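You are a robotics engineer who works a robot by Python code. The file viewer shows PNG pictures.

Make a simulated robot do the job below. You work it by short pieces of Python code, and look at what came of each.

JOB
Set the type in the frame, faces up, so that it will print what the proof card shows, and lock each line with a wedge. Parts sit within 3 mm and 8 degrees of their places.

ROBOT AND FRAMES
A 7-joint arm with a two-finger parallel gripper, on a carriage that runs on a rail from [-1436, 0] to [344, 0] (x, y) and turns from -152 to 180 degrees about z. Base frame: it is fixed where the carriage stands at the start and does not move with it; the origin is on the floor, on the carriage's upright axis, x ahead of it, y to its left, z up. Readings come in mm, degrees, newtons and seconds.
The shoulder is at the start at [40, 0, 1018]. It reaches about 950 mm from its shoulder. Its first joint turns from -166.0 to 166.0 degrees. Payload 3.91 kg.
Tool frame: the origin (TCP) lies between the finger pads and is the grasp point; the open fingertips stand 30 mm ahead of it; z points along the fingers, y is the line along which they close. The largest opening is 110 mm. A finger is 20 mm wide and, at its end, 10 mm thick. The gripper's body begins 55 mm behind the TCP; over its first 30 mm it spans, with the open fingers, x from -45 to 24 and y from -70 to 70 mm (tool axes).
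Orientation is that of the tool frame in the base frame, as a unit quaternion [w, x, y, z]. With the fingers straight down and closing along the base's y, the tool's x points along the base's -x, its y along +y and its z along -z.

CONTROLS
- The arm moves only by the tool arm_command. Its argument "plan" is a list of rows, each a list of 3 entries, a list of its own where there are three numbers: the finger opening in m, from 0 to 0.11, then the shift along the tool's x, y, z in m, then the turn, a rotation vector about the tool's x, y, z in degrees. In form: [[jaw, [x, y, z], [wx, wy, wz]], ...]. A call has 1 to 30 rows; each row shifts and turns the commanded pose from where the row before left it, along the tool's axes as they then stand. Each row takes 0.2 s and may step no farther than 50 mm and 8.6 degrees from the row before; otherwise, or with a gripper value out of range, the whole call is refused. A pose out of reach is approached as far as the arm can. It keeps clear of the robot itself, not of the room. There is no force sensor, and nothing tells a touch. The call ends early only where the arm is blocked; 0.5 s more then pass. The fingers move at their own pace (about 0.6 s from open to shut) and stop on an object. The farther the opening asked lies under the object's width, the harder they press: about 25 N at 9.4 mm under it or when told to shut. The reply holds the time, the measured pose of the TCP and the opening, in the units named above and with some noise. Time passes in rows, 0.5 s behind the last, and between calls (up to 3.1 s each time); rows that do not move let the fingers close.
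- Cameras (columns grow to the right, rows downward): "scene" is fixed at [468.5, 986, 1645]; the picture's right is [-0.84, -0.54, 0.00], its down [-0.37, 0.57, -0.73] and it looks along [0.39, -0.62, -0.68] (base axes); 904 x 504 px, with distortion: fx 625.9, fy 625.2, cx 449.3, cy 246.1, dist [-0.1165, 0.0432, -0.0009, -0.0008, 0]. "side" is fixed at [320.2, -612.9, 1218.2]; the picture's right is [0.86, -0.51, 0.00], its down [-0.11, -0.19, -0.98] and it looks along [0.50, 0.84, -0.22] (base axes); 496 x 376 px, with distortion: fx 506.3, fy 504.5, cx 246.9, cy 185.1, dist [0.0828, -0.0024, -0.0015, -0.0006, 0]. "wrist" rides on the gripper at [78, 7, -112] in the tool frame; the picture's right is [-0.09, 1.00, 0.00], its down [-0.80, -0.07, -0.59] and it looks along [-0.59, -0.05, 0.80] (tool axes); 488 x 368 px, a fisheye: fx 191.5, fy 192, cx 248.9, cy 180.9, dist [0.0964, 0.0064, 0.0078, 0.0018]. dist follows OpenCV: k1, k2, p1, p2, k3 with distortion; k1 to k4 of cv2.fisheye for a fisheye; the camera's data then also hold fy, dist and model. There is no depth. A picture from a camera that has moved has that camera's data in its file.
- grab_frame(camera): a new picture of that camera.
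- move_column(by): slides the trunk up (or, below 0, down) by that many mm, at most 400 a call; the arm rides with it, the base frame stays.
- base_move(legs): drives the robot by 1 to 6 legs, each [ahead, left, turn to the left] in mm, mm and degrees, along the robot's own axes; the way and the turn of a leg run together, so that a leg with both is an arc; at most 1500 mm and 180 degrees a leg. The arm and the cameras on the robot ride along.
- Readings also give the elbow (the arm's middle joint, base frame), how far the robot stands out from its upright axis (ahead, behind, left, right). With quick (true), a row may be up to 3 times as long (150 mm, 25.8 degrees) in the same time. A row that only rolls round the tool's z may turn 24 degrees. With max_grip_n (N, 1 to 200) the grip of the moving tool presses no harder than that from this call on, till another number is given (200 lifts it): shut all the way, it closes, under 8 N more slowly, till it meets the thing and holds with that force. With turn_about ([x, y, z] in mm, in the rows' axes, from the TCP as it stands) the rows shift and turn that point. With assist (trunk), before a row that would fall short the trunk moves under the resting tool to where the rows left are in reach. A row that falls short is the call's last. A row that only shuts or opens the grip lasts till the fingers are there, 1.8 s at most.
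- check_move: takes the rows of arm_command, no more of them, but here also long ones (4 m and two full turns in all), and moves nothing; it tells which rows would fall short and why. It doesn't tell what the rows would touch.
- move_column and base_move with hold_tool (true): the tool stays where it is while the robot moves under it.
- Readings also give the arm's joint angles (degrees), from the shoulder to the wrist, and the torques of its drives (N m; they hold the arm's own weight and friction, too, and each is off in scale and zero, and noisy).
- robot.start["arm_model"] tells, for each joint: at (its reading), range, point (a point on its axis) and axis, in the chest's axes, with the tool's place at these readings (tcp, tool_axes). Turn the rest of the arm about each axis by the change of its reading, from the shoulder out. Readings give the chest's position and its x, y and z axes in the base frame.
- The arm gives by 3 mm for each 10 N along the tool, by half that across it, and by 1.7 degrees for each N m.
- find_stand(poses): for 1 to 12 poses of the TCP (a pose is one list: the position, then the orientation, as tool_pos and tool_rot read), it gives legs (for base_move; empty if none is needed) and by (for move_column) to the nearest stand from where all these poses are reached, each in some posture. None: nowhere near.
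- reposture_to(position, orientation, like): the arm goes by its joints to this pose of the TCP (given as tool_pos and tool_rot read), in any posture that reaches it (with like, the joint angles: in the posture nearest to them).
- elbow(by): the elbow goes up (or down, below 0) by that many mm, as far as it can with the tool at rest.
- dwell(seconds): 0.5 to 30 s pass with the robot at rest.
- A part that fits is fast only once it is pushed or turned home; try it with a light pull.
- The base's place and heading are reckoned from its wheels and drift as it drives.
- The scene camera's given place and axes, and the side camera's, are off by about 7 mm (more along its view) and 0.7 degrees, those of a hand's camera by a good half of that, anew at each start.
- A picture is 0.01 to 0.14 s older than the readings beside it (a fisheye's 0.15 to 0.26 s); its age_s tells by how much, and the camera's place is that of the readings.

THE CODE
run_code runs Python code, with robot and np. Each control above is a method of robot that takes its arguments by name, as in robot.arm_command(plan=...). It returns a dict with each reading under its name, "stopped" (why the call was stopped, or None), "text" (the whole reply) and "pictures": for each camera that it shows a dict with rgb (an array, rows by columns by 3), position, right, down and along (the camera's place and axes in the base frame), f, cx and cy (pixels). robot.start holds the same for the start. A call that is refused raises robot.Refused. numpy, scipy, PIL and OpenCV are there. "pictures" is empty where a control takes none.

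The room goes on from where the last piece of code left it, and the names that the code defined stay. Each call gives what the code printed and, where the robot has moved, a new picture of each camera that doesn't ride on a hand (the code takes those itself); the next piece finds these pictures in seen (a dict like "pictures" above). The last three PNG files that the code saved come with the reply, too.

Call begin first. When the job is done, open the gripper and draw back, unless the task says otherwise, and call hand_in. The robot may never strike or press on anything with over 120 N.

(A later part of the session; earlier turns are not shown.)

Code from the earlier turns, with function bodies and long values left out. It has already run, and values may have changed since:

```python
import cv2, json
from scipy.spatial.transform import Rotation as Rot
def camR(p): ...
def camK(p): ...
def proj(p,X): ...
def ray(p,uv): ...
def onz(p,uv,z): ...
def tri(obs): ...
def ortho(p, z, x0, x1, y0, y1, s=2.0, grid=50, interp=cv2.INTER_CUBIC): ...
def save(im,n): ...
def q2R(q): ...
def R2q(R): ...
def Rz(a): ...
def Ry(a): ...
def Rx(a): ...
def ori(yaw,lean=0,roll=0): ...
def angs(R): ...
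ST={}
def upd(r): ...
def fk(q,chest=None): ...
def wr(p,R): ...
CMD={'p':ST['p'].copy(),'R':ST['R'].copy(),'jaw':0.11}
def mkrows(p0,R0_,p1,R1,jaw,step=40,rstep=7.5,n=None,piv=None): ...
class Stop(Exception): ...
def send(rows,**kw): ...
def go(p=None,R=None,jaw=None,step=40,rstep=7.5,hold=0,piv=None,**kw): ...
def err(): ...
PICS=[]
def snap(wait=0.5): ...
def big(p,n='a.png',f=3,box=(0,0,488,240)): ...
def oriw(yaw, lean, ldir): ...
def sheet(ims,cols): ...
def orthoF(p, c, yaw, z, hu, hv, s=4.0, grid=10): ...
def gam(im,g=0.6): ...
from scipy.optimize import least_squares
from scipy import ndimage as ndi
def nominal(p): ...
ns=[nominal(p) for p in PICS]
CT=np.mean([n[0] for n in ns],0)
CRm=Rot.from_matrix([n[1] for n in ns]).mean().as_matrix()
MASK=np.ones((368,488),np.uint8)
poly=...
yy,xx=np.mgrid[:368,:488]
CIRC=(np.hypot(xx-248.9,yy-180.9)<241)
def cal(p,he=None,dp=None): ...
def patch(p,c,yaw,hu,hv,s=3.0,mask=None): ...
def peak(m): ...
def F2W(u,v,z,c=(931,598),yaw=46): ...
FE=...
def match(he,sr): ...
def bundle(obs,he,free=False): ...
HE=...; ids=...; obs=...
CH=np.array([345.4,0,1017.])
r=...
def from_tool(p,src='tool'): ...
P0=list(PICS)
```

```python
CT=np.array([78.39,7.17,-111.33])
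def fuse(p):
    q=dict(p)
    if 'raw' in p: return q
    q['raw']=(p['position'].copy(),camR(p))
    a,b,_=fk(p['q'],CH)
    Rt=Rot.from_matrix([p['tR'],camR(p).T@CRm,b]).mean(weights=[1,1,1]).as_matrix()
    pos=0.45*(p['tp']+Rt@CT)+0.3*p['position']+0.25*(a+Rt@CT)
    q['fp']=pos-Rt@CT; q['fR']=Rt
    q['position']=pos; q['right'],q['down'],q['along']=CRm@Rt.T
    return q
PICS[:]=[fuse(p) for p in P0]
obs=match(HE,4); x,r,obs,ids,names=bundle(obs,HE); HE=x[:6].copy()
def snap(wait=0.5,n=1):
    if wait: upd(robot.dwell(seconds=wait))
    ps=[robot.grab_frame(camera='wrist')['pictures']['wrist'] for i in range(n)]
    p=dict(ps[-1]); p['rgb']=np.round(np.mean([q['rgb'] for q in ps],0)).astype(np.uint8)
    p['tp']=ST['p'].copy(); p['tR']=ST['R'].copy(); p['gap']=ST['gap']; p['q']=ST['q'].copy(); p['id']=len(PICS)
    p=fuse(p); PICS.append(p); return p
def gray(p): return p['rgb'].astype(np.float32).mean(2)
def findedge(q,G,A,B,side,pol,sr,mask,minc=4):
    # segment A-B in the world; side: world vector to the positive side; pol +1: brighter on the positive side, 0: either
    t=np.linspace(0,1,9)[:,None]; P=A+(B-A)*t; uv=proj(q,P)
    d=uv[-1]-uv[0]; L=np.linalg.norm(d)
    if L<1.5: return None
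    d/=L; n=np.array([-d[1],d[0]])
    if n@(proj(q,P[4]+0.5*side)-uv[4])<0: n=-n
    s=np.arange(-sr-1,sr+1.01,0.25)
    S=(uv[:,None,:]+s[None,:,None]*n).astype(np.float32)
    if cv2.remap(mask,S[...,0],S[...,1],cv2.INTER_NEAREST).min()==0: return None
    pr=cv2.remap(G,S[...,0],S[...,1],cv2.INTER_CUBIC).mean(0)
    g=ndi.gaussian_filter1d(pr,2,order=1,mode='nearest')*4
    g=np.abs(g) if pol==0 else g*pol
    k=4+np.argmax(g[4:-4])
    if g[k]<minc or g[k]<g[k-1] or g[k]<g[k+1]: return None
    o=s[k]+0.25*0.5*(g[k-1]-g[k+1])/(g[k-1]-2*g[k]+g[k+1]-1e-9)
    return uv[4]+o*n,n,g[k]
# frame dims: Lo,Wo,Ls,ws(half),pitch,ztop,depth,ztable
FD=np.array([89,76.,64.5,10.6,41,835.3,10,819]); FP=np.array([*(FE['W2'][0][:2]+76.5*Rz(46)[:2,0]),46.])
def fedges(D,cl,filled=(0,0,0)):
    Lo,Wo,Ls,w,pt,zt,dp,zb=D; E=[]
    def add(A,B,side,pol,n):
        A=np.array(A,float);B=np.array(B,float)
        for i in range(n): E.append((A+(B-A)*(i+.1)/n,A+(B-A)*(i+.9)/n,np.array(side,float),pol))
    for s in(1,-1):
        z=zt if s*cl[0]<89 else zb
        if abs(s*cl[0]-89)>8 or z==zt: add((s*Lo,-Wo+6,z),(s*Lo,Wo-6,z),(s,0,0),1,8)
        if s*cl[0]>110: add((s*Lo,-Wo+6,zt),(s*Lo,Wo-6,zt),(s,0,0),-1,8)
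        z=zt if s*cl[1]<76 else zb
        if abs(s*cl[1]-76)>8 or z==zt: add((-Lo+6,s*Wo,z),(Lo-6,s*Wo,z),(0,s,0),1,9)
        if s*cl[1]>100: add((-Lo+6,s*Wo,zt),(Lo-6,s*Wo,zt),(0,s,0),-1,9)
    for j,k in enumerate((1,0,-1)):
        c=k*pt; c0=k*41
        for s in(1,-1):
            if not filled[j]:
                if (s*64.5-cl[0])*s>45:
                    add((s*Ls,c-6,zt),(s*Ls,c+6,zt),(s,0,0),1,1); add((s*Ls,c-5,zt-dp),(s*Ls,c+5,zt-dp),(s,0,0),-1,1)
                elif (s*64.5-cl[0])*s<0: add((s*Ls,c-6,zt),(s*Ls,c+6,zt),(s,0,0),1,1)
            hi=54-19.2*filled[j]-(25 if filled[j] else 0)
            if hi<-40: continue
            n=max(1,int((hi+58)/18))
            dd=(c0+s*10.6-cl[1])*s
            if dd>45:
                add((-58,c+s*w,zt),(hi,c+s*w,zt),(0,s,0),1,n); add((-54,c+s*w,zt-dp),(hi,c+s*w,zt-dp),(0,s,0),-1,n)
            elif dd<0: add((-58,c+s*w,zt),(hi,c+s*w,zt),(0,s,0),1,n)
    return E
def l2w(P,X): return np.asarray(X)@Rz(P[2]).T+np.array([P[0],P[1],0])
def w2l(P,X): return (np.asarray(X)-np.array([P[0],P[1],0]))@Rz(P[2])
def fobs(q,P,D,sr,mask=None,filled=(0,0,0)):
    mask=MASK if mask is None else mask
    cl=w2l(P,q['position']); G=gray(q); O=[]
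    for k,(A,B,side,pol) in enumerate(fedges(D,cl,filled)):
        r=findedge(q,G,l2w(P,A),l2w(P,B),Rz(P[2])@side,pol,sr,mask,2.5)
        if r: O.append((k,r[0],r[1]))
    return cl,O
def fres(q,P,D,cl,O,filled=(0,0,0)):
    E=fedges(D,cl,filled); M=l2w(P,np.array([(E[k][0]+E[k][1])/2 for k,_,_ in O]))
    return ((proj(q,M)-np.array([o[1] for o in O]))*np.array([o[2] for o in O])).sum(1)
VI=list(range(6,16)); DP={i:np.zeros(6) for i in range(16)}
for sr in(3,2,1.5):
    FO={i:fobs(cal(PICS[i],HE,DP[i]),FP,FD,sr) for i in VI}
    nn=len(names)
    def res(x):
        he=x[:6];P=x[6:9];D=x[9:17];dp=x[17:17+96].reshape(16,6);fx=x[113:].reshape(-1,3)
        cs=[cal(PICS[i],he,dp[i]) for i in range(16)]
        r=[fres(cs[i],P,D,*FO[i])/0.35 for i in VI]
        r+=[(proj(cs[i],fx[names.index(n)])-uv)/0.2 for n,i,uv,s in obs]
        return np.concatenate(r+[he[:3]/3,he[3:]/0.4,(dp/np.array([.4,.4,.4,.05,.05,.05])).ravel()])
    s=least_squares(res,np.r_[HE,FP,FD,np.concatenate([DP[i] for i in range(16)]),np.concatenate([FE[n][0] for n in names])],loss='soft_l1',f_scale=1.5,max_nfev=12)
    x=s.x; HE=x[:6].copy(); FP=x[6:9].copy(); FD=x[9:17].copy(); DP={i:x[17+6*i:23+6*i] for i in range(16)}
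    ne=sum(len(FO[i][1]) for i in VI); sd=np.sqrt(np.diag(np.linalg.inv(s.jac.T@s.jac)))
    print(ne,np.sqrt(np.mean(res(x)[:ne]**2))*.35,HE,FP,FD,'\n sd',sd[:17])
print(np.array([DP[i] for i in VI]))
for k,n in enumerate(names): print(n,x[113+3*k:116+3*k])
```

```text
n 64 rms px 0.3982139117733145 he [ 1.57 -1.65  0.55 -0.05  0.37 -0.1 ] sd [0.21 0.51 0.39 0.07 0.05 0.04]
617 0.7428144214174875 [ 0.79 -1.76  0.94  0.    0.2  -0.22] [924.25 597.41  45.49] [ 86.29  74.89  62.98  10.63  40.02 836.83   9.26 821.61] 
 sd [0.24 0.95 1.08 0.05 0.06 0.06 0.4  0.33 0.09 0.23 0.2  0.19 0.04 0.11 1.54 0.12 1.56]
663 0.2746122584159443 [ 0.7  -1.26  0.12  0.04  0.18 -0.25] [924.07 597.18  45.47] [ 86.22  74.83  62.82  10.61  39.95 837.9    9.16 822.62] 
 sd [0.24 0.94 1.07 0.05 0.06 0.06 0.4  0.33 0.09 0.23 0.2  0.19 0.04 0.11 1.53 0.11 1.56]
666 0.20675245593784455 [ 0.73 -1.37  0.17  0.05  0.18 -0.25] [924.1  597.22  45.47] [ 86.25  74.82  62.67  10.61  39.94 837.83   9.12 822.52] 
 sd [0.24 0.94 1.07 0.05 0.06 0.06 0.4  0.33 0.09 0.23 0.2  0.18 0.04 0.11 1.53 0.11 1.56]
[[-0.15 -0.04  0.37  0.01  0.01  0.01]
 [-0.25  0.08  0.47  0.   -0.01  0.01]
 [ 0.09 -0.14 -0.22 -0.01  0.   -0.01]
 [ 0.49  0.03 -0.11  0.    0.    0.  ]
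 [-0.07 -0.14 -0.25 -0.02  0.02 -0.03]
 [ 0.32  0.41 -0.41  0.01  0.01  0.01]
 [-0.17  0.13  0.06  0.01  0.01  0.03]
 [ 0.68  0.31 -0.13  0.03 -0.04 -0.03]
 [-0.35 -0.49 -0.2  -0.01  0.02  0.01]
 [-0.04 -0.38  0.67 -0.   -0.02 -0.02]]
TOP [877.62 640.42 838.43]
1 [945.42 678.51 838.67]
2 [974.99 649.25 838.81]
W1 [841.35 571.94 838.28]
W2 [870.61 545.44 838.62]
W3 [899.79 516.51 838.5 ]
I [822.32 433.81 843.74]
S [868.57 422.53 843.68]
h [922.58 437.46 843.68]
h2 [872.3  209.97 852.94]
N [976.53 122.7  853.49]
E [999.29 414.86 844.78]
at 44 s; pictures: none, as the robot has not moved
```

```python
go([775,640,900],ori(90,3),hold=1)
FI=[]
for j in (0.11,0.07,0.036,0.02,0.0):
    go(jaw=j,hold=4); p=snap(n=4); FI.append(p); print(p['gap'])
def fingerlines(p,he=None,he_gap=None):
    q=cal(p,he); g=p['gap']/2; L=[]
    for s in(1,-1):
        c=[(10,s*g,30),(10,s*(g+10),30),(-10,s*(g+10),30),(-10,s*g,30)]
        L+=[(c[0],c[1]),(c[0],c[3]),(c[0],(10,s*g,-20)),(c[3],(-10,s*g,-20)),(c[1],(10,s*(g+10),10))]
    return [proj(q,p['fp']+np.linspace(a,b,6)@p['fR'].T) for a,b in L]
def overlay(p,lines,box,f=6,g=0.7,col=(255,0,0)):
    im=cv2.resize(gam(p['rgb'][box[1]:box[3],box[0]:box[2]],g),None,fx=f,fy=f,interpolation=cv2.INTER_CUBIC)
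    for l in lines:
        pts=((l-np.array(box[:2])+0.5)*f-0.5)*16
        cv2.polylines(im,[np.round(pts).astype(np.int32)],False,col,1,cv2.LINE_AA,4)
    return im
save(sheet([overlay(p,fingerlines(p),(140,130,360,200),7) for p in FI[:2]],1),'a.png')
save(sheet([overlay(p,fingerlines(p),(200,130,300,220),7) for p in FI[2:]]+[overlay(FI[3],[],(200,130,300,220),7)],2),'b.png')
```

```text
110.3
70.2
36.0
20.1
0.0
at 55 s; pictures: scene, side, a.png, b.png
```

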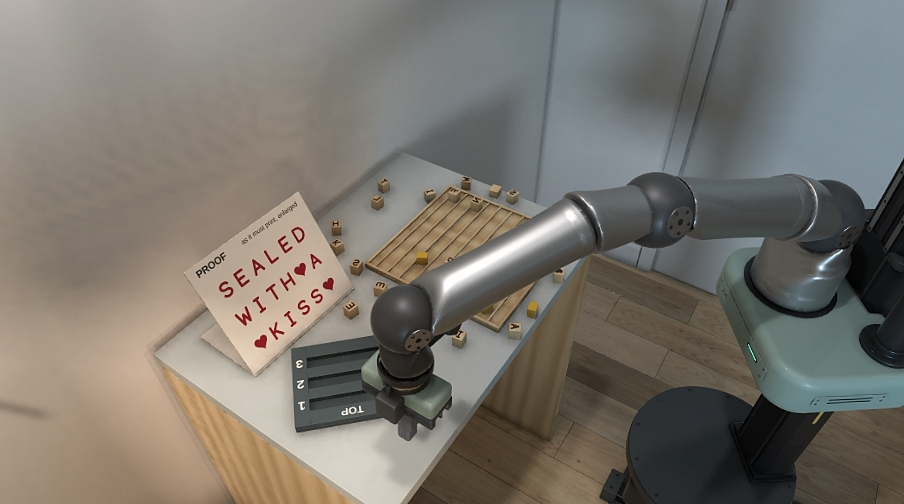

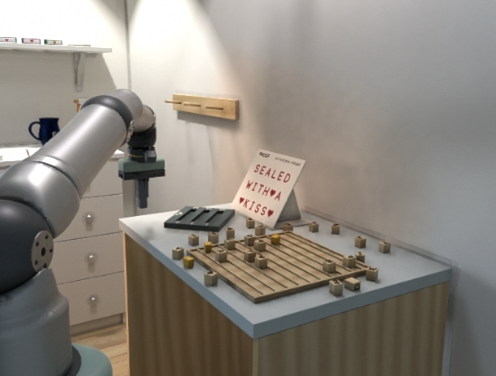

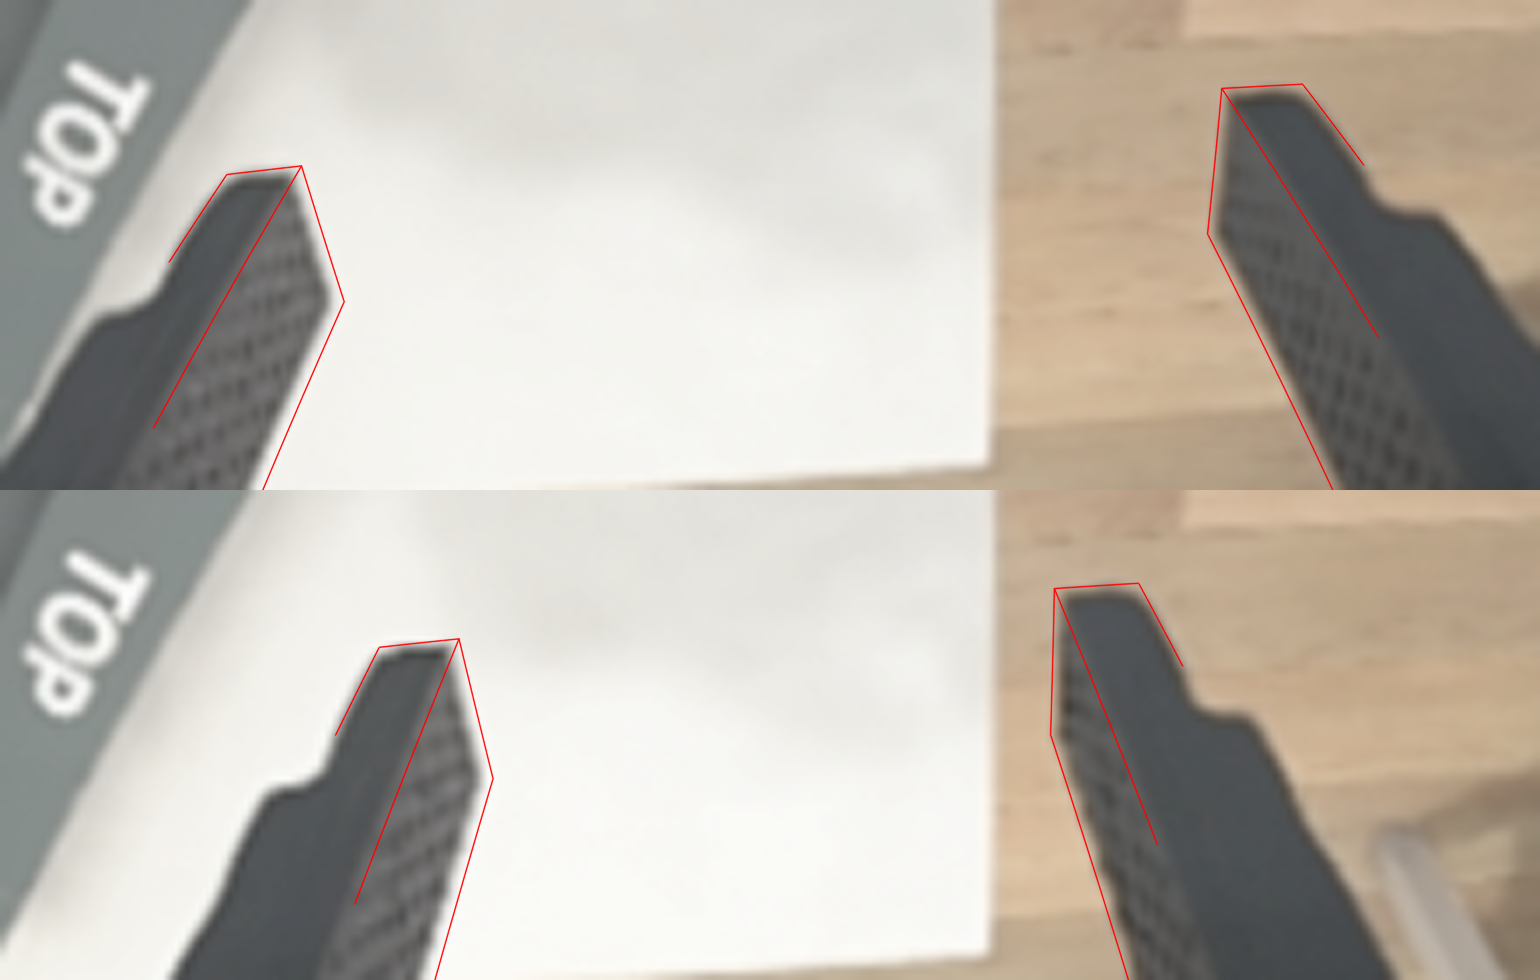

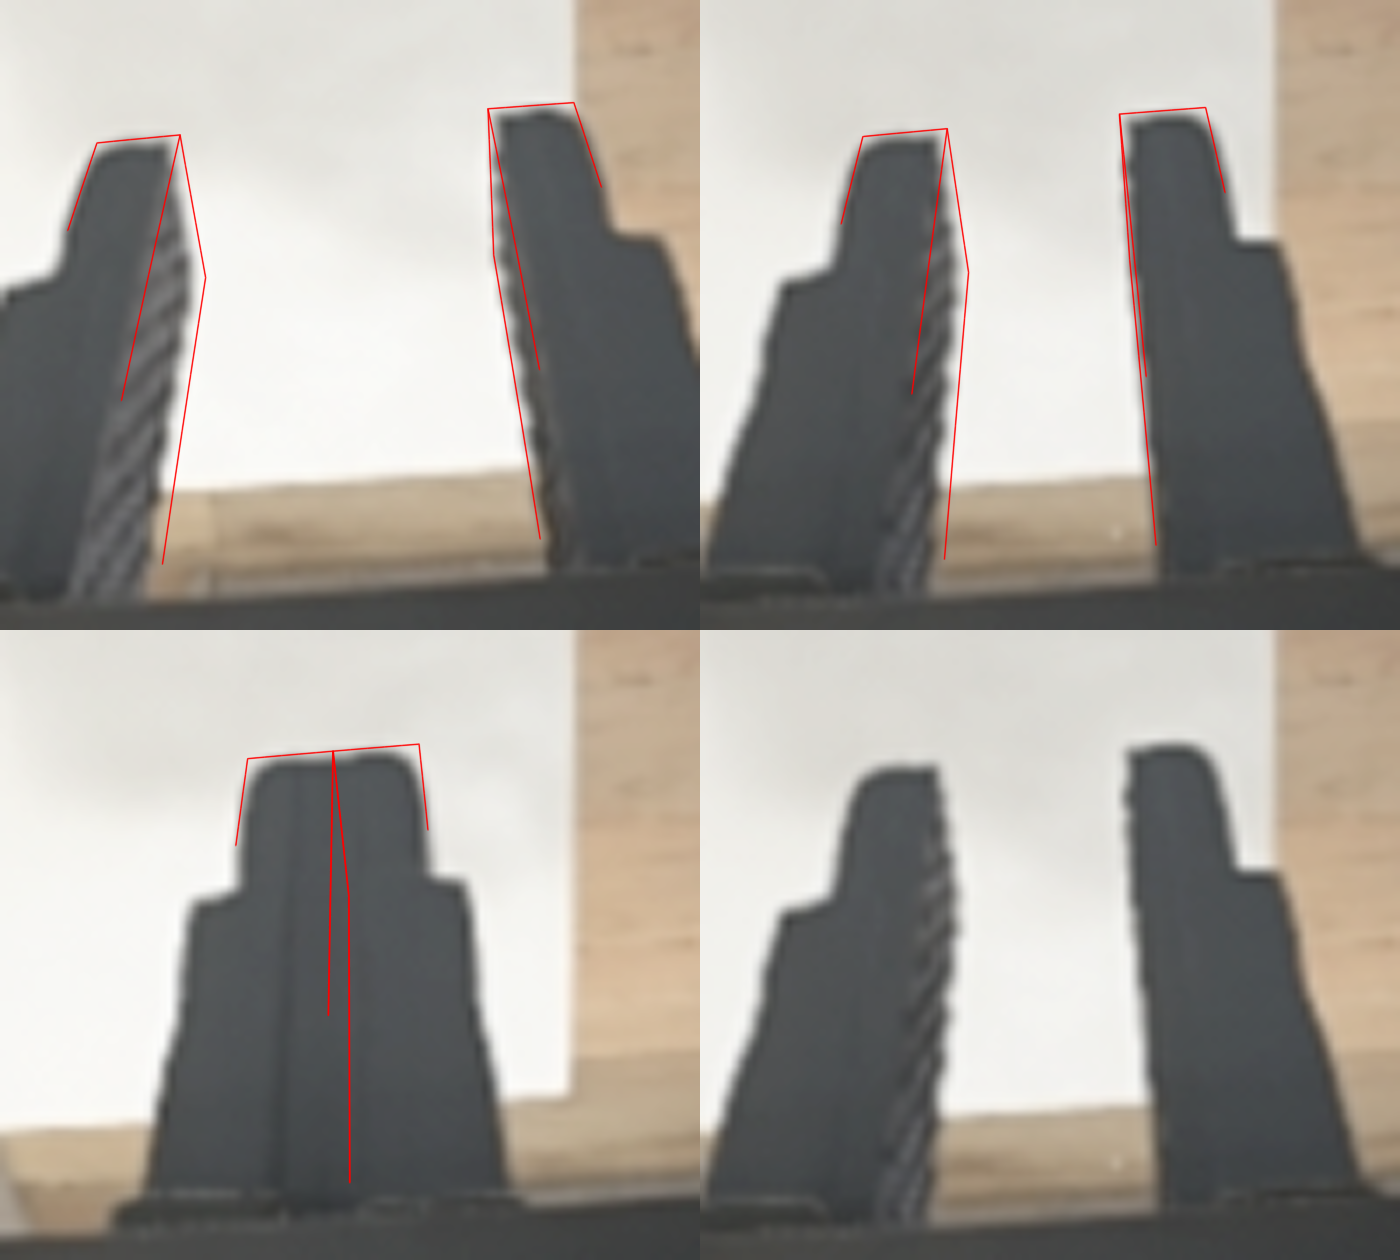

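```python
ONES=CIRC.astype(np.uint8)
TOOLCAM=dict(PICS[0]); TOOLCAM['position']=CT.copy(); TOOLCAM['right'],TOOLCAM['down'],TOOLCAM['along']=CRm
def gedges(gap):
    g=gap/2; E=[]
    for s in(1,-1):
        if gap>10:
            E.append(((7,s*g,30),(-7,s*g,30),(0,-s,0),'in'))
            for z in(26,14,2): E.append(((-10,s*g,z),(-10,s*g,z-10),(0,-s,0),'in'))
        E.append(((10,s*(g+2),30),(10,s*(g+7),30),(1,0,1),'tip'))
    return E
GO=[]
for p in FI:
    q=cal(TOOLCAM); G=gray(p)
    for A,B,side,ty in gedges(p['gap']):
        if p['gap']<30 and A[1]>0 and ty=='in' and A[2]<30: continue
        r=findedge(q,G,np.array(A,float),np.array(B,float),np.array(side,float),1,2.5,ONES)
        if r: GO.append(((np.array(A)+np.array(B))/2,r[0],r[1],ty))
GM=np.array([g[0] for g in GO]);GU=np.array([g[1] for g in GO]);GN=np.array([g[2] for g in GO]);GT=np.array([g[3]=='in' for g in GO])
def gres(he,b): return ((proj(cal(TOOLCAM,he),GM)-GU)*GN).sum(1)-np.where(GT,b[0],b[1])
print(gres(HE,[0,0]))
def res(x):
    he=x[:6];P=x[6:9];D=x[9:17];dp=x[17:17+96].reshape(16,6);fx=x[113:-2].reshape(-1,3)
    cs=[cal(PICS[i],he,dp[i]) for i in range(16)]
    r=[fres(cs[i],P,D,*FO[i])/0.35 for i in VI]
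    r+=[(proj(cs[i],fx[names.index(n)])-uv)/0.2 for n,i,uv,s in obs]
    return np.concatenate(r+[he[:3]/3,he[3:]/0.4,(dp/np.array([.4,.4,.4,.05,.05,.05])).ravel(),gres(he,x[-2:])/0.25,[(x[-1]-0.5)/0.3]])
s=least_squares(res,np.r_[x,0.8,0.5],loss='soft_l1',f_scale=1.5,max_nfev=15)
x2=s.x; HE=x2[:6].copy(); FP=x2[6:9].copy(); FD=x2[9:17].copy(); DP={i:x2[17+6*i:23+6*i] for i in range(16)}
sd=np.sqrt(np.diag(np.linalg.inv(s.jac.T@s.jac)))
print(HE,FP,FD,x2[-2:],'\n sd',sd[:17]); print(gres(HE,x2[-2:]))
for k,n in enumerate(names): print(n,x2[113+3*k:116+3*k])
def gmask(gap):
    m=np.ones((368,488),np.uint8); q=cal(TOOLCAM); g=gap/2
    for s in(1,-1):
        for (t,z0,z1) in((10,30,0),(15,8,-60)):
            P=[(xx,s*yy,zz) for xx in(-11,11) for yy in(g,g+t+(8 if zz_ else 0)) for zz,zz_ in((z0,0),(z1,0))] if False else [(xx,s*yy,zz) for xx in(-10.5,10.5) for zz in(z0,z1) for yy in(g,g+t+(6 if zz<-50 else 0))]
            cv2.fillConvexPoly(m,cv2.convexHull(np.round(proj(q,np.array(P,float))).astype(np.int32)),0)
    cv2.fillPoly(m,[np.round(np.array([(0,1104),(0,720),(320,720),(335,675),(360,640),(515,640),(997,608),(1152,596),(1175,650),(1190,720),(1464,720),(1464,1104)])/3).astype(np.int32)],0)
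    m[~CIRC]=0
    return m
```

```text
[0.89 0.95 1.   1.   0.73 1.57 1.64 1.7  1.76 0.52 0.82 0.73 0.88 0.97 0.57 1.58 1.62 1.7  1.85 0.44 0.46 0.53 0.64 0.67 0.52 1.59 1.61 1.8  1.94 0.6  0.27
 0.51 1.35 1.32 1.57 1.63 0.57 0.5  0.51]
[ 1.03 -1.33  0.57  0.05  0.16 -0.21] [923.84 597.42  45.52] [ 86.1   74.69  62.56  10.59  39.87 837.87   9.1  822.59] [1.11 0.68] 
 sd [0.16 0.22 0.37 0.05 0.06 0.05 0.3  0.24 0.07 0.2  0.17 0.16 0.04 0.1  0.48 0.11 0.53]
[ 0.04  0.06  0.13  0.14  0.14 -0.02 -0.01  0.02  0.04  0.03  0.03 -0.08  0.09  0.2  -0.    0.   -0.01  0.03  0.14 -0.06 -0.28 -0.21 -0.07 -0.01 -0.03  0.04
  0.02  0.17  0.28  0.09 -0.45 -0.04 -0.19 -0.25 -0.04 -0.01  0.06 -0.04 -0.02]
TOP [877.41 640.51 838.45]
1 [945.06 678.58 838.71]
2 [974.6  649.39 838.84]
W1 [841.25 572.13 838.31]
W2 [870.47 545.69 838.65]
W3 [899.63 516.83 838.55]
I [822.36 434.21 843.75]
S [868.56 422.98 843.68]
h [922.46 437.93 843.7 ]
h2 [872.51 210.36 852.61]
N [976.88 123.14 853.14]
E [999.58 415.62 844.19]
at 55 s; pictures: none, as the robot has not moved
```

```python
go([830,470,905],ori(60,3),jaw=0.11,hold=1); a=snap(n=3)
go([860,430,895],ori(30,0),hold=1); b=snap(n=3)
go([790,340,895],ori(30,0),hold=1); c=snap(n=3)
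go([770,320,895],ori(90,0),hold=1); d=snap(n=3)
go([750,320,895],ori(0,0),hold=1); e=snap(n=3)
big(b,'a.png'); big(c,'b.png'); big(d,'c.png')
print(a['id'],e['id'])
```

```text
21 25
at 67 s; pictures: scene, side, a.png, b.png, c.png
```

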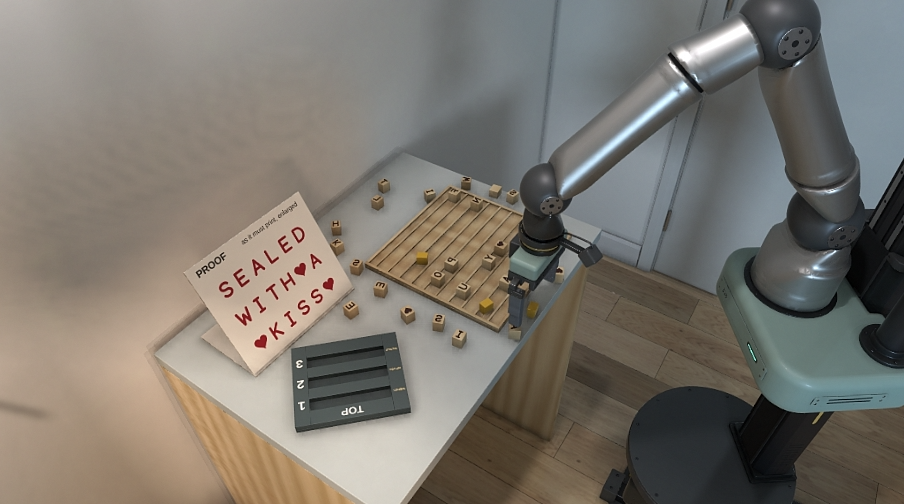

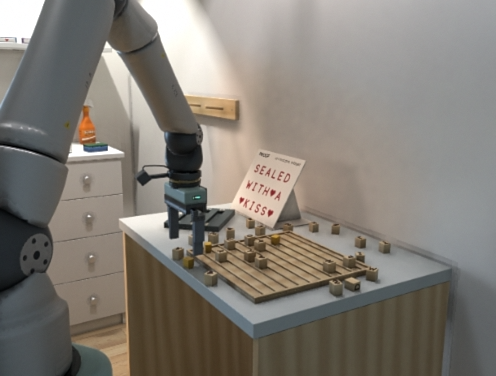

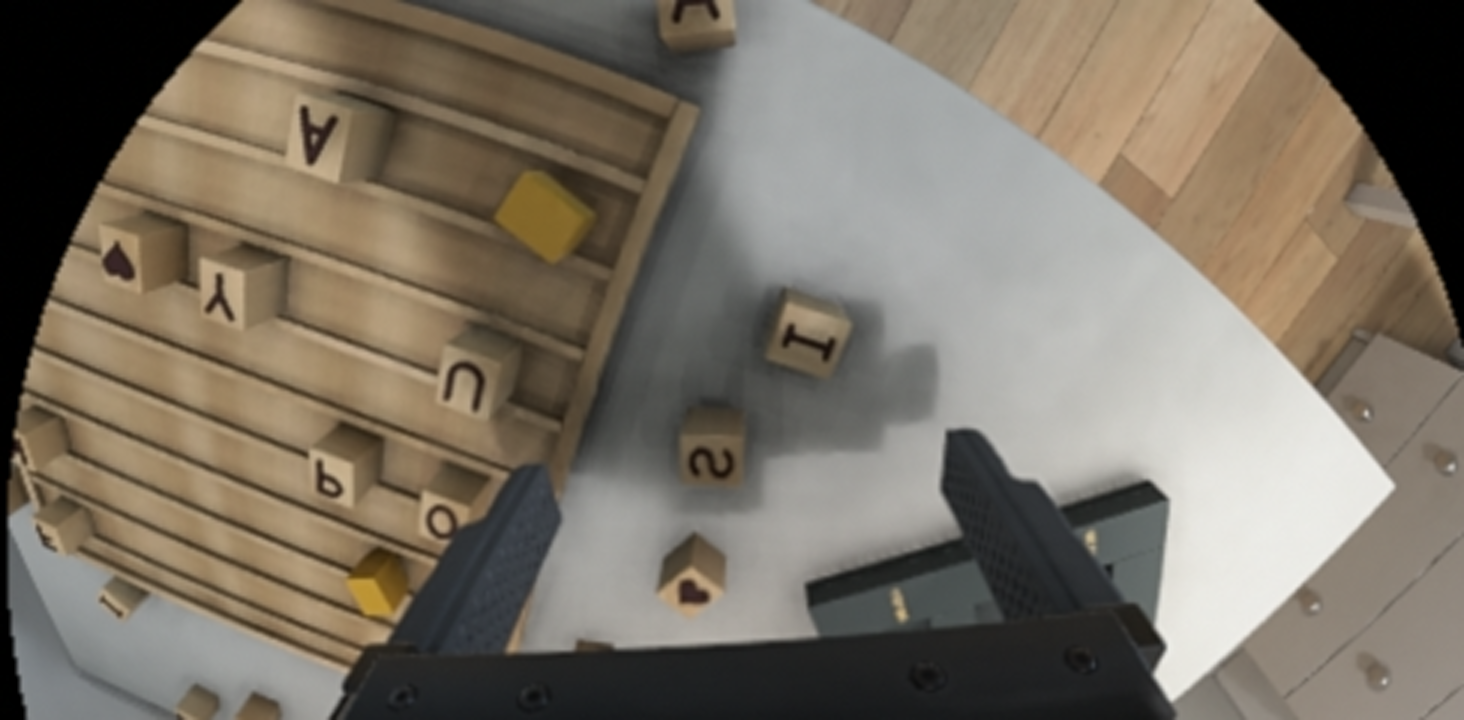

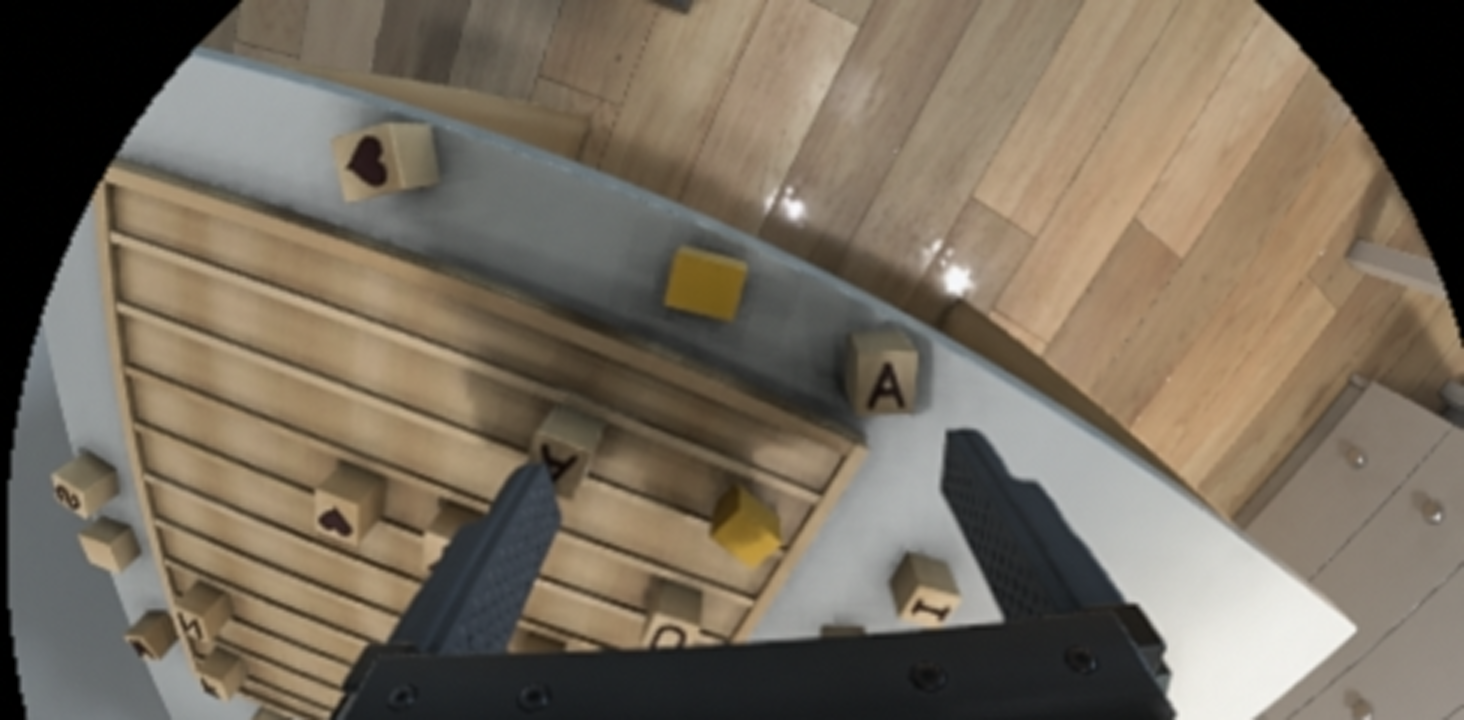

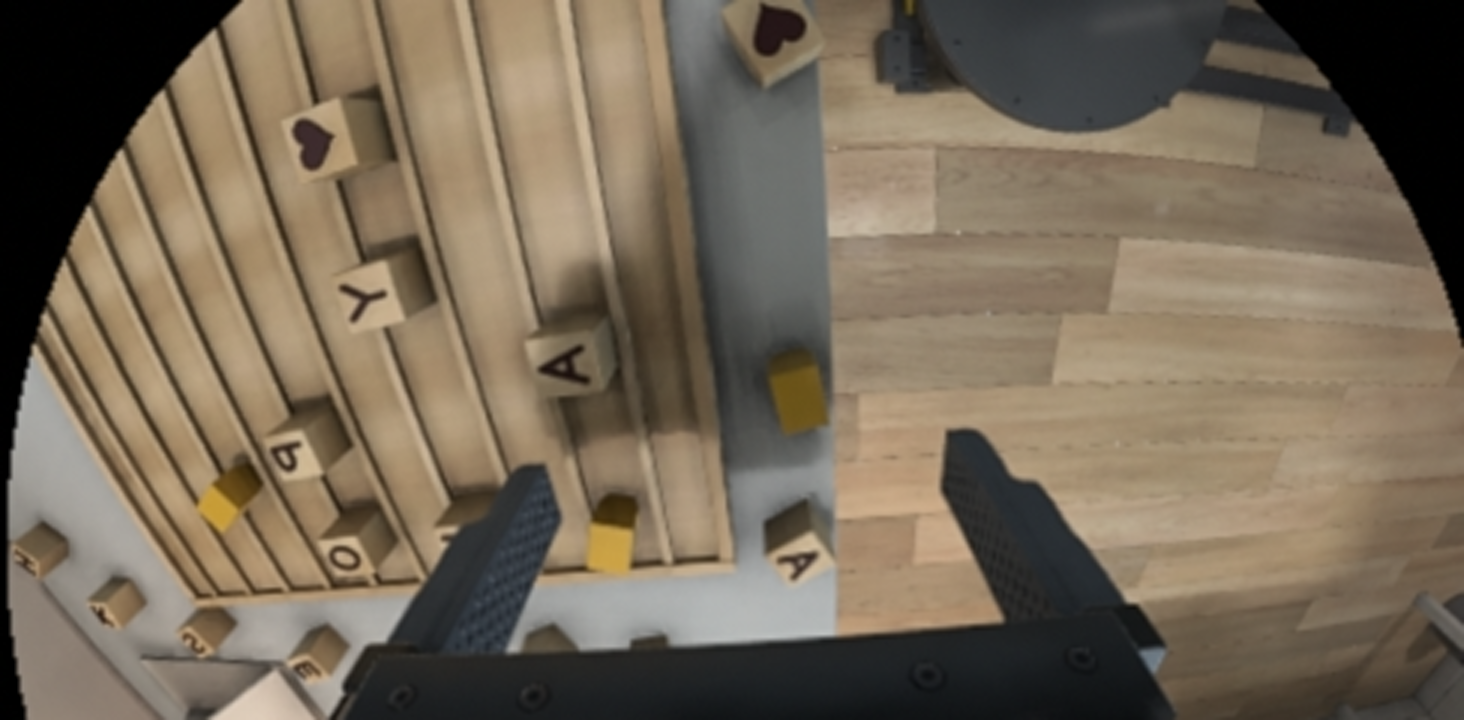

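```python
def cornersB(d,taper=(0,0)):
    # origin at the centre of the printing face; x = letter's right-hand side, y = letter's top, z = out of the face
    w,l,h=d
    return np.array([(sx*(w/2-(taper[0]/2 if z else 0)),sy*(l/2-(taper[1]/2 if z else 0)),-h*z) for z in(0,1) for sx,sy in((1,1),(-1,1),(-1,-1),(1,-1))],float)
FACES=[(0,1,2,3),(7,6,5,4),(0,4,5,1),(1,5,6,2),(2,6,7,3),(3,7,4,0)]
def visedges(C,cam,thr=0.06):
    vis=[];cen=C.mean(0)
    for f in FACES:
        n=np.cross(C[f[1]]-C[f[0]],C[f[2]]-C[f[1]]); n/=np.linalg.norm(n); m=C[list(f)].mean(0)
        if n@(m-cen)<0:n=-n
        v=cam-m; vis.append(n@v/np.linalg.norm(v))
    E={}
    for fi,f in enumerate(FACES):
        for k in range(4): E.setdefault(tuple(sorted((f[k],f[(k+1)%4]))),[]).append(fi)
    out=[]
    for e,(a,b) in E.items():
        va,vb=vis[a],vis[b]
        if max(va,vb)<=0: continue
        sil=min(va,vb)<=0
        if not sil and min(va,vb)<thr: continue
        out.append((e[0],e[1],sil))
    return out
def feat(p):
    if 'F' not in p:
        im=p['rgb'].astype(np.float32); L=np.log(im.mean(2)+12); Cc=np.log(im[...,0]+12)-np.log(im[...,2]+12)
        p['F']=(L,Cc)
    return p['F']
def samp(G,S): return cv2.remap(G,S[...,0].astype(np.float32),S[...,1].astype(np.float32),cv2.INTER_LINEAR)
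def getmask(p):
    if 'M' not in p: p['M']=gmask(p['gap'])
    return p['M']
def boxscore(p,q,C,E,sg=0.7):
    L,Cc=feat(p); M=getmask(p); uvC=proj(q,C); cen=uvC.mean(0)
    t=np.linspace(.12,.88,7)[:,None]; a=np.array([uvC[e[0]] for e in E]); b=np.array([uvC[e[1]] for e in E])
    d=b-a; ln=np.linalg.norm(d,axis=1); n=np.stack([-d[:,1],d[:,0]],1)/(ln[:,None]+1e-6); n*=np.sign(((a+b)/2-cen)@np.ones(2)*0+(((a+b)/2-cen)*n).sum(1))[:,None]
    P=a[:,None]+d[:,None]*t[None]; So=P+sg*n[:,None]; Si=P-sg*n[:,None]; m=samp(M,P).astype(np.float32)
    gl=((samp(L,Si)-samp(L,So))*m).mean(1); gc=((samp(Cc,Si)-samp(Cc,So))*m).mean(1)
    sil=np.array([e[2] for e in E])
    return (ln*(np.minimum(np.abs(gl),0.22)+np.where(sil,2*np.clip(gc,-.1,.2),0))).sum()
from scipy.optimize import minimize
def boxobs(p,q,C,sr,mask=None):
    L,Cc=feat(p); M=getmask(p) if mask is None else mask; O=[]; cen=proj(q,C).mean(0)
    for i,j,sil in visedges(C,q['position']):
        for t0,t1 in((.12,.5),(.5,.88)):
            uv=proj(q,C[i]+(C[j]-C[i])*np.linspace(t0,t1,7)[:,None]); d=uv[-1]-uv[0]
            if np.linalg.norm(d)<1.5: continue
            d/=np.linalg.norm(d); n=np.array([-d[1],d[0]]); n*=np.sign(n@(uv[3]-cen))
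            s=np.arange(-sr-1,sr+1.01,.25); S=(uv[:,None]+s[None,:,None]*n).astype(np.float32)
            if samp(M,S[:,4:-4]).min()==0: continue
            pr=cv2.remap(p['rgb'].astype(np.float32),S[...,0],S[...,1],cv2.INTER_CUBIC).mean(0)
            g=ndi.gaussian_filter1d(pr,2,axis=0,order=1,mode='nearest')*4
            g=np.sqrt(g.mean(1)**2+(2*(g[:,0]-g[:,2]))**2)
            pk=[k for k in range(4,len(s)-4) if g[k]>=g[k-1] and g[k]>g[k+1] and g[k]>2.5]
            if not pk: continue
            k=max(pk,key=lambda k:min(g[k],15)*np.exp(-(s[k]/sr)**2))
            o=s[k]+.125*(g[k-1]-g[k+1])/(g[k-1]-2*g[k]+g[k+1]-1e-9)
            O.append((i,j,(t0+t1)/2,uv[3]+o*n,n,min(1,g[k]/8)))
    return O
def boxres(q,C,O):
    if not O: return np.zeros(0)
    M=np.array([C[i]+(C[j]-C[i])*t for i,j,t,*_ in O])
    return ((proj(q,M)-np.array([o[3] for o in O]))*np.array([o[4] for o in O])).sum(1)*np.array([o[5] for o in O])
def boxlines(q,C): return [proj(q,np.linspace(C[i],C[j],4)) for i,j,s in visedges(C,q['position'],0)]
def boxview(p,q,C,half=24,f=6,draw=True,extra=[]):
    c=np.round(proj(q,C).mean(0)).astype(int); c=np.clip(c,half,[488-half,368-half])
    return overlay(p,(boxlines(q,C) if draw else [])+extra,(c[0]-half,c[1]-half,c[0]+half,c[1]+half),f)
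def camof(p): return cal(p,HE,p.get('dp',DP.get(p['id'])))
def standC(x,d,taper=(0,0)): return cornersB(d,taper)@Rz(x[3]-90).T+np.array(x[:3])   # x[3]: azimuth of the letter's top
def goodviews(X,ids,dmax=230,cmin=0.62):
    o=[]
    for i in ids:
        p=PICS[i]; q=camof(p); v=q['position']-X; D=np.linalg.norm(v); uv=proj(q,X+np.array([(0,0,0),(12,12,0),(-12,12,0),(12,-12,0),(-12,-12,0),(0,0,-20)]))
        if D<dmax and v[2]/D>cmin and uv.min()>2 and samp(getmask(p),uv[None]).min()>0: o.append(i)
    return o
def coarse(x,d,ids,taper=(0,0),rxy=4,ryaw=12,sy=4):
    qs=[camof(PICS[i]) for i in ids]; best=[]
    for a in np.arange(-ryaw,ryaw+.1,sy):
        C0=standC([x[0],x[1],x[2],x[3]+a],d,taper); Es=[visedges(C0,q['position']) for q in qs]
        for dx in np.arange(-rxy,rxy+.1,1):
            for dy in np.arange(-rxy,rxy+.1,1):
                best.append((sum(boxscore(PICS[i],q,C0+[dx,dy,0],E) for i,q,E in zip(ids,qs,Es)),dx,dy,a))
    s,dx,dy,a=max(best); return np.array([x[0]+dx,x[1]+dy,x[2],x[3]+a])
def refine(x,d,ids,taper=(0,0),freez=False,freed=False):
    qs=[camof(PICS[i]) for i in ids]; x=np.array(x,float); z0=x[2]; d=np.array(d,float); tp=np.array(taper,float); d0=d.copy(); t0=tp.copy()
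    for sr in(1.75,1.25,1.):
        Os=[boxobs(PICS[i],q,standC(x,d,tp),sr) for i,q in zip(ids,qs)]
        def res(y):
            off=y[9:].reshape(-1,3)
            return np.concatenate([boxres(q,standC(y[:4],y[4:7],y[7:9])+o,O)/0.3 for q,O,o in zip(qs,Os,off)]+[[(y[2]-z0)/(5 if freez else .02)],(y[4:7]-d0)/(3 if freed else .01),(y[7:9]-t0)/(3 if freed==2 else .01),y[9:]/0.45,(y[[0,1,3]]-x[[0,1,3]])/10])
        s=least_squares(res,np.r_[x,d,tp,np.zeros(3*len(ids))],loss='soft_l1'); x=s.x[:4]; d=s.x[4:7]; tp=s.x[7:9]
    n=sum(len(O) for O in Os); return x,d,tp,n,np.sqrt(np.mean(res(s.x)[:n]**2))*.3
BD=np.array([18,20,21.])
ALL=list(range(len(PICS)))
guess={'I1':(822.4,434.2,843.7,100),'S1':(868.5,423,843.7,115),'h1':(922.5,438,843.7,70)}
ims=[]
for n,g in guess.items():
    ids=goodviews(np.array(g[:3]),ALL,200,0.7)
    ims+=[gam(orthoF(camof(PICS[i]),g[:2],0,g[2],20,20,7,5)) for i in ids[:5]]+[np.zeros((280,280,3),np.uint8)]*max(0,5-len(ids)); print(n,ids)
save(sheet(ims,5),'a.png')
```

```text
I1 [4, 8, 12, 21, 22]
S1 [4, 21, 22]
h1 []
at 67 s; pictures: a.png
```

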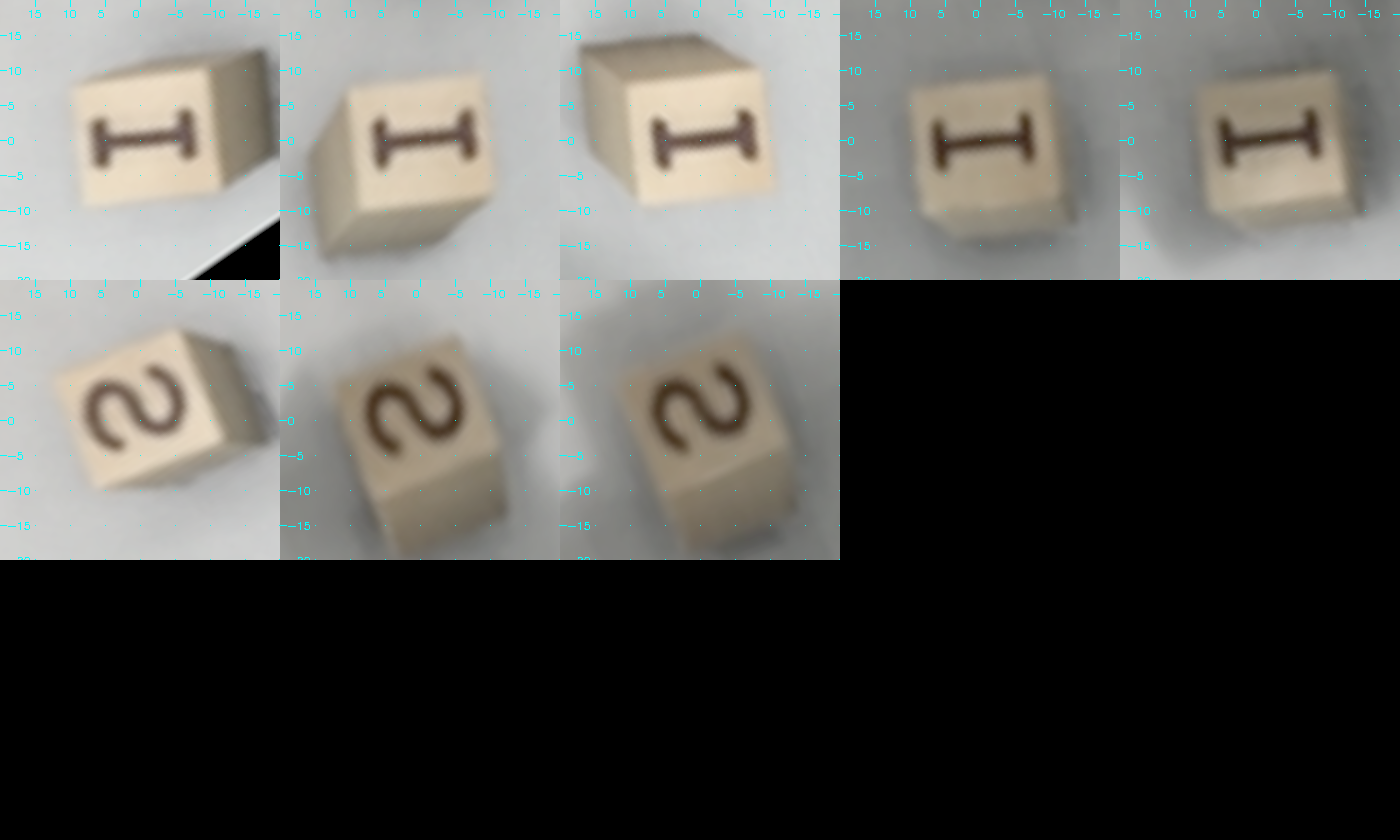

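```python
ims=[]
for n,g in {'I1':(822.4,434.2,843.7,96),'S1':(868.5,423,843.7,112)}.items():
    ids=goodviews(np.array(g[:3]),ALL,240,0.6)
    x,d,tp,k,rms=refine(g,BD,ids,freez=True,freed=True); print(n,ids,x,d,k,rms)
    ims+=[boxview(PICS[i],camof(PICS[i]),standC(x,d)) for i in ids[:5]]
save(sheet(ims,5),'a.png')
ims=[]
for c in [(750,313,843),(817,349,851)]:
    ids=goodviews(np.array(c),ALL,240,0.55); print(ids)
    ims+=[gam(orthoF(camof(PICS[i]),c[:2],0,c[2],22,22,7,5)) for i in ids[-5:]]+[np.zeros((280,280,3),np.uint8)]*max(0,5-len(ids))
save(sheet(ims,5),'b.png')
```

```text
I1 [4, 8, 9, 12, 13, 21, 22] [822.51 433.64 842.64  97.04] [17.69 19.63 22.47] 123 0.2806241286839339
S1 [4, 5, 8, 13, 21, 22] [870.12 423.64 842.75 111.31] [17.73 19.86 22.35] 98 0.24848184692256808
[23, 24, 25]
[22, 23, 24]
at 67 s; pictures: a.png, b.png
```

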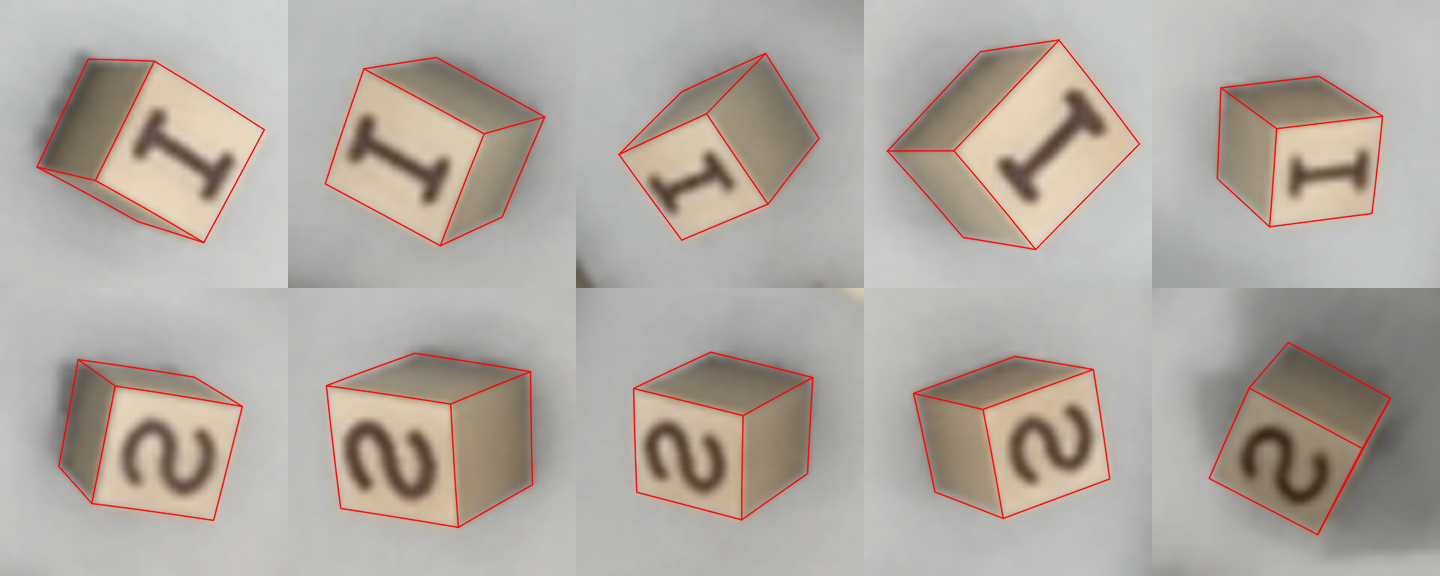

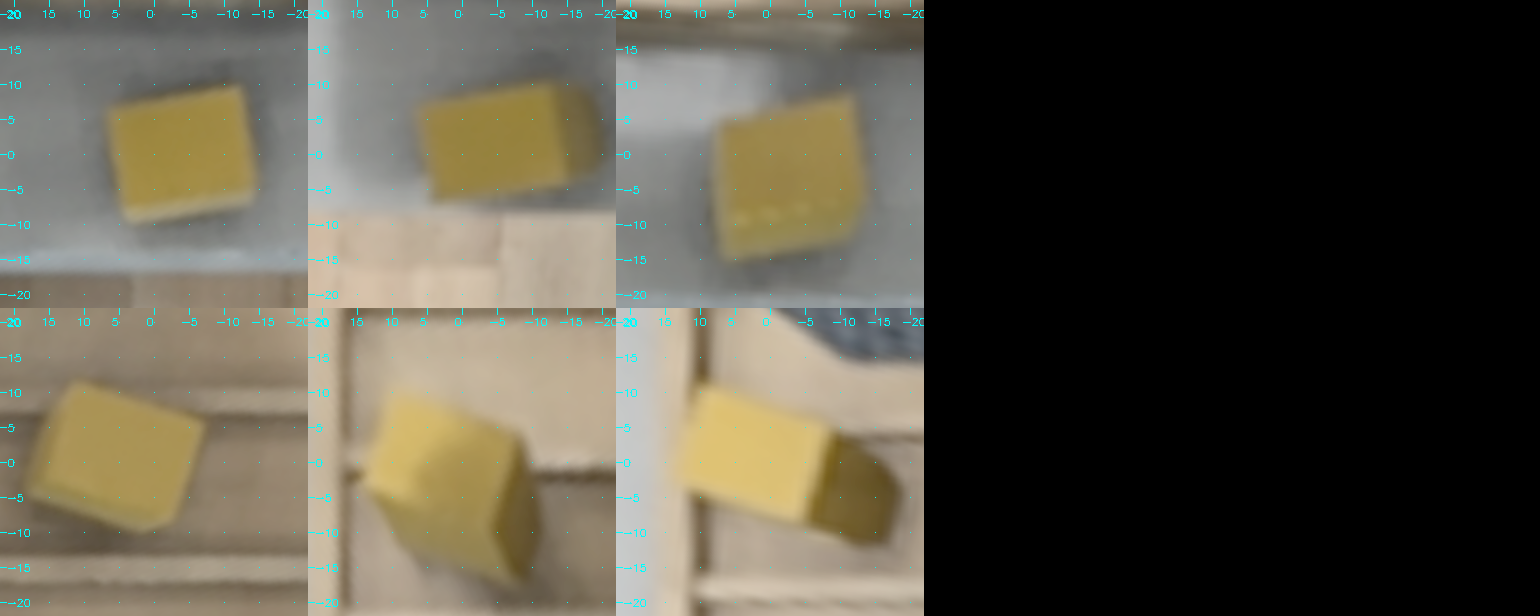

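```python
def goy(p,yaw,lean,jaw=None,hold=1,step=40,rstep=7.5,**kw):
    # straight line in position, yaw and lean blended as angles (yaw is not wrapped)
    p=np.array(p,float); jaw=CMD['jaw'] if jaw is None else jaw
    y0,l0,r0=angs(CMD['R']); y0=CMD.get('yaw',y0)+((y0-CMD.get('yaw',y0)+180)%360-180)
    n=int(max(1,np.ceil(np.linalg.norm(p-CMD['p'])/step),np.ceil(np.sqrt((yaw-y0)**2+(lean-l0)**2+r0**2)/rstep)))
    rows=[]; pp,RR=CMD['p'],CMD['R']
    for i in range(1,n+1):
        t=i/n; pn=CMD['p']+(p-CMD['p'])*t; Rn=ori(y0+(yaw-y0)*t,l0+(lean-l0)*t,r0*(1-t))
        rows+=mkrows(pp,RR,pn,Rn,jaw,n=1); pp,RR=pn,Rn
    CMD['jaw']=jaw
    r=send(rows+[[float(jaw),[0,0,0],[0,0,0]]]*hold,**kw); CMD['p']=pp; CMD['R']=RR; CMD['yaw']=yaw
    return r
n0=len(PICS)
goy([780,250,915],0,0)
goy([960,60,905],0,0); snap(n=3)
goy([1050,90,905],0,5); snap(n=3)
goy([990,50,905],70,20); snap(n=3)
goy([1090,130,905],10,14); snap(n=3)
goy([1150,200,905],10,26); snap(n=3)
goy([1140,290,905],10,28); snap(n=3)
goy([1040,330,915],20,14); snap(n=3)
goy([980,400,905],20,8); snap(n=3)
goy([960,330,905],20,0); snap(n=3)
print(n0,len(PICS),err())
save(sheet([p['rgb'][:240] for p in PICS[n0:]],3),'a.png')
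big(PICS[n0+2],'b.png'); big(PICS[n0+5],'c.png')
```

```text
26 35 (array([-1. ,  0. ,  0.6]), array([-0.21, -0.15, -0.19]))
at 86 s; pictures: scene, side, a.png, b.png, c.png
```

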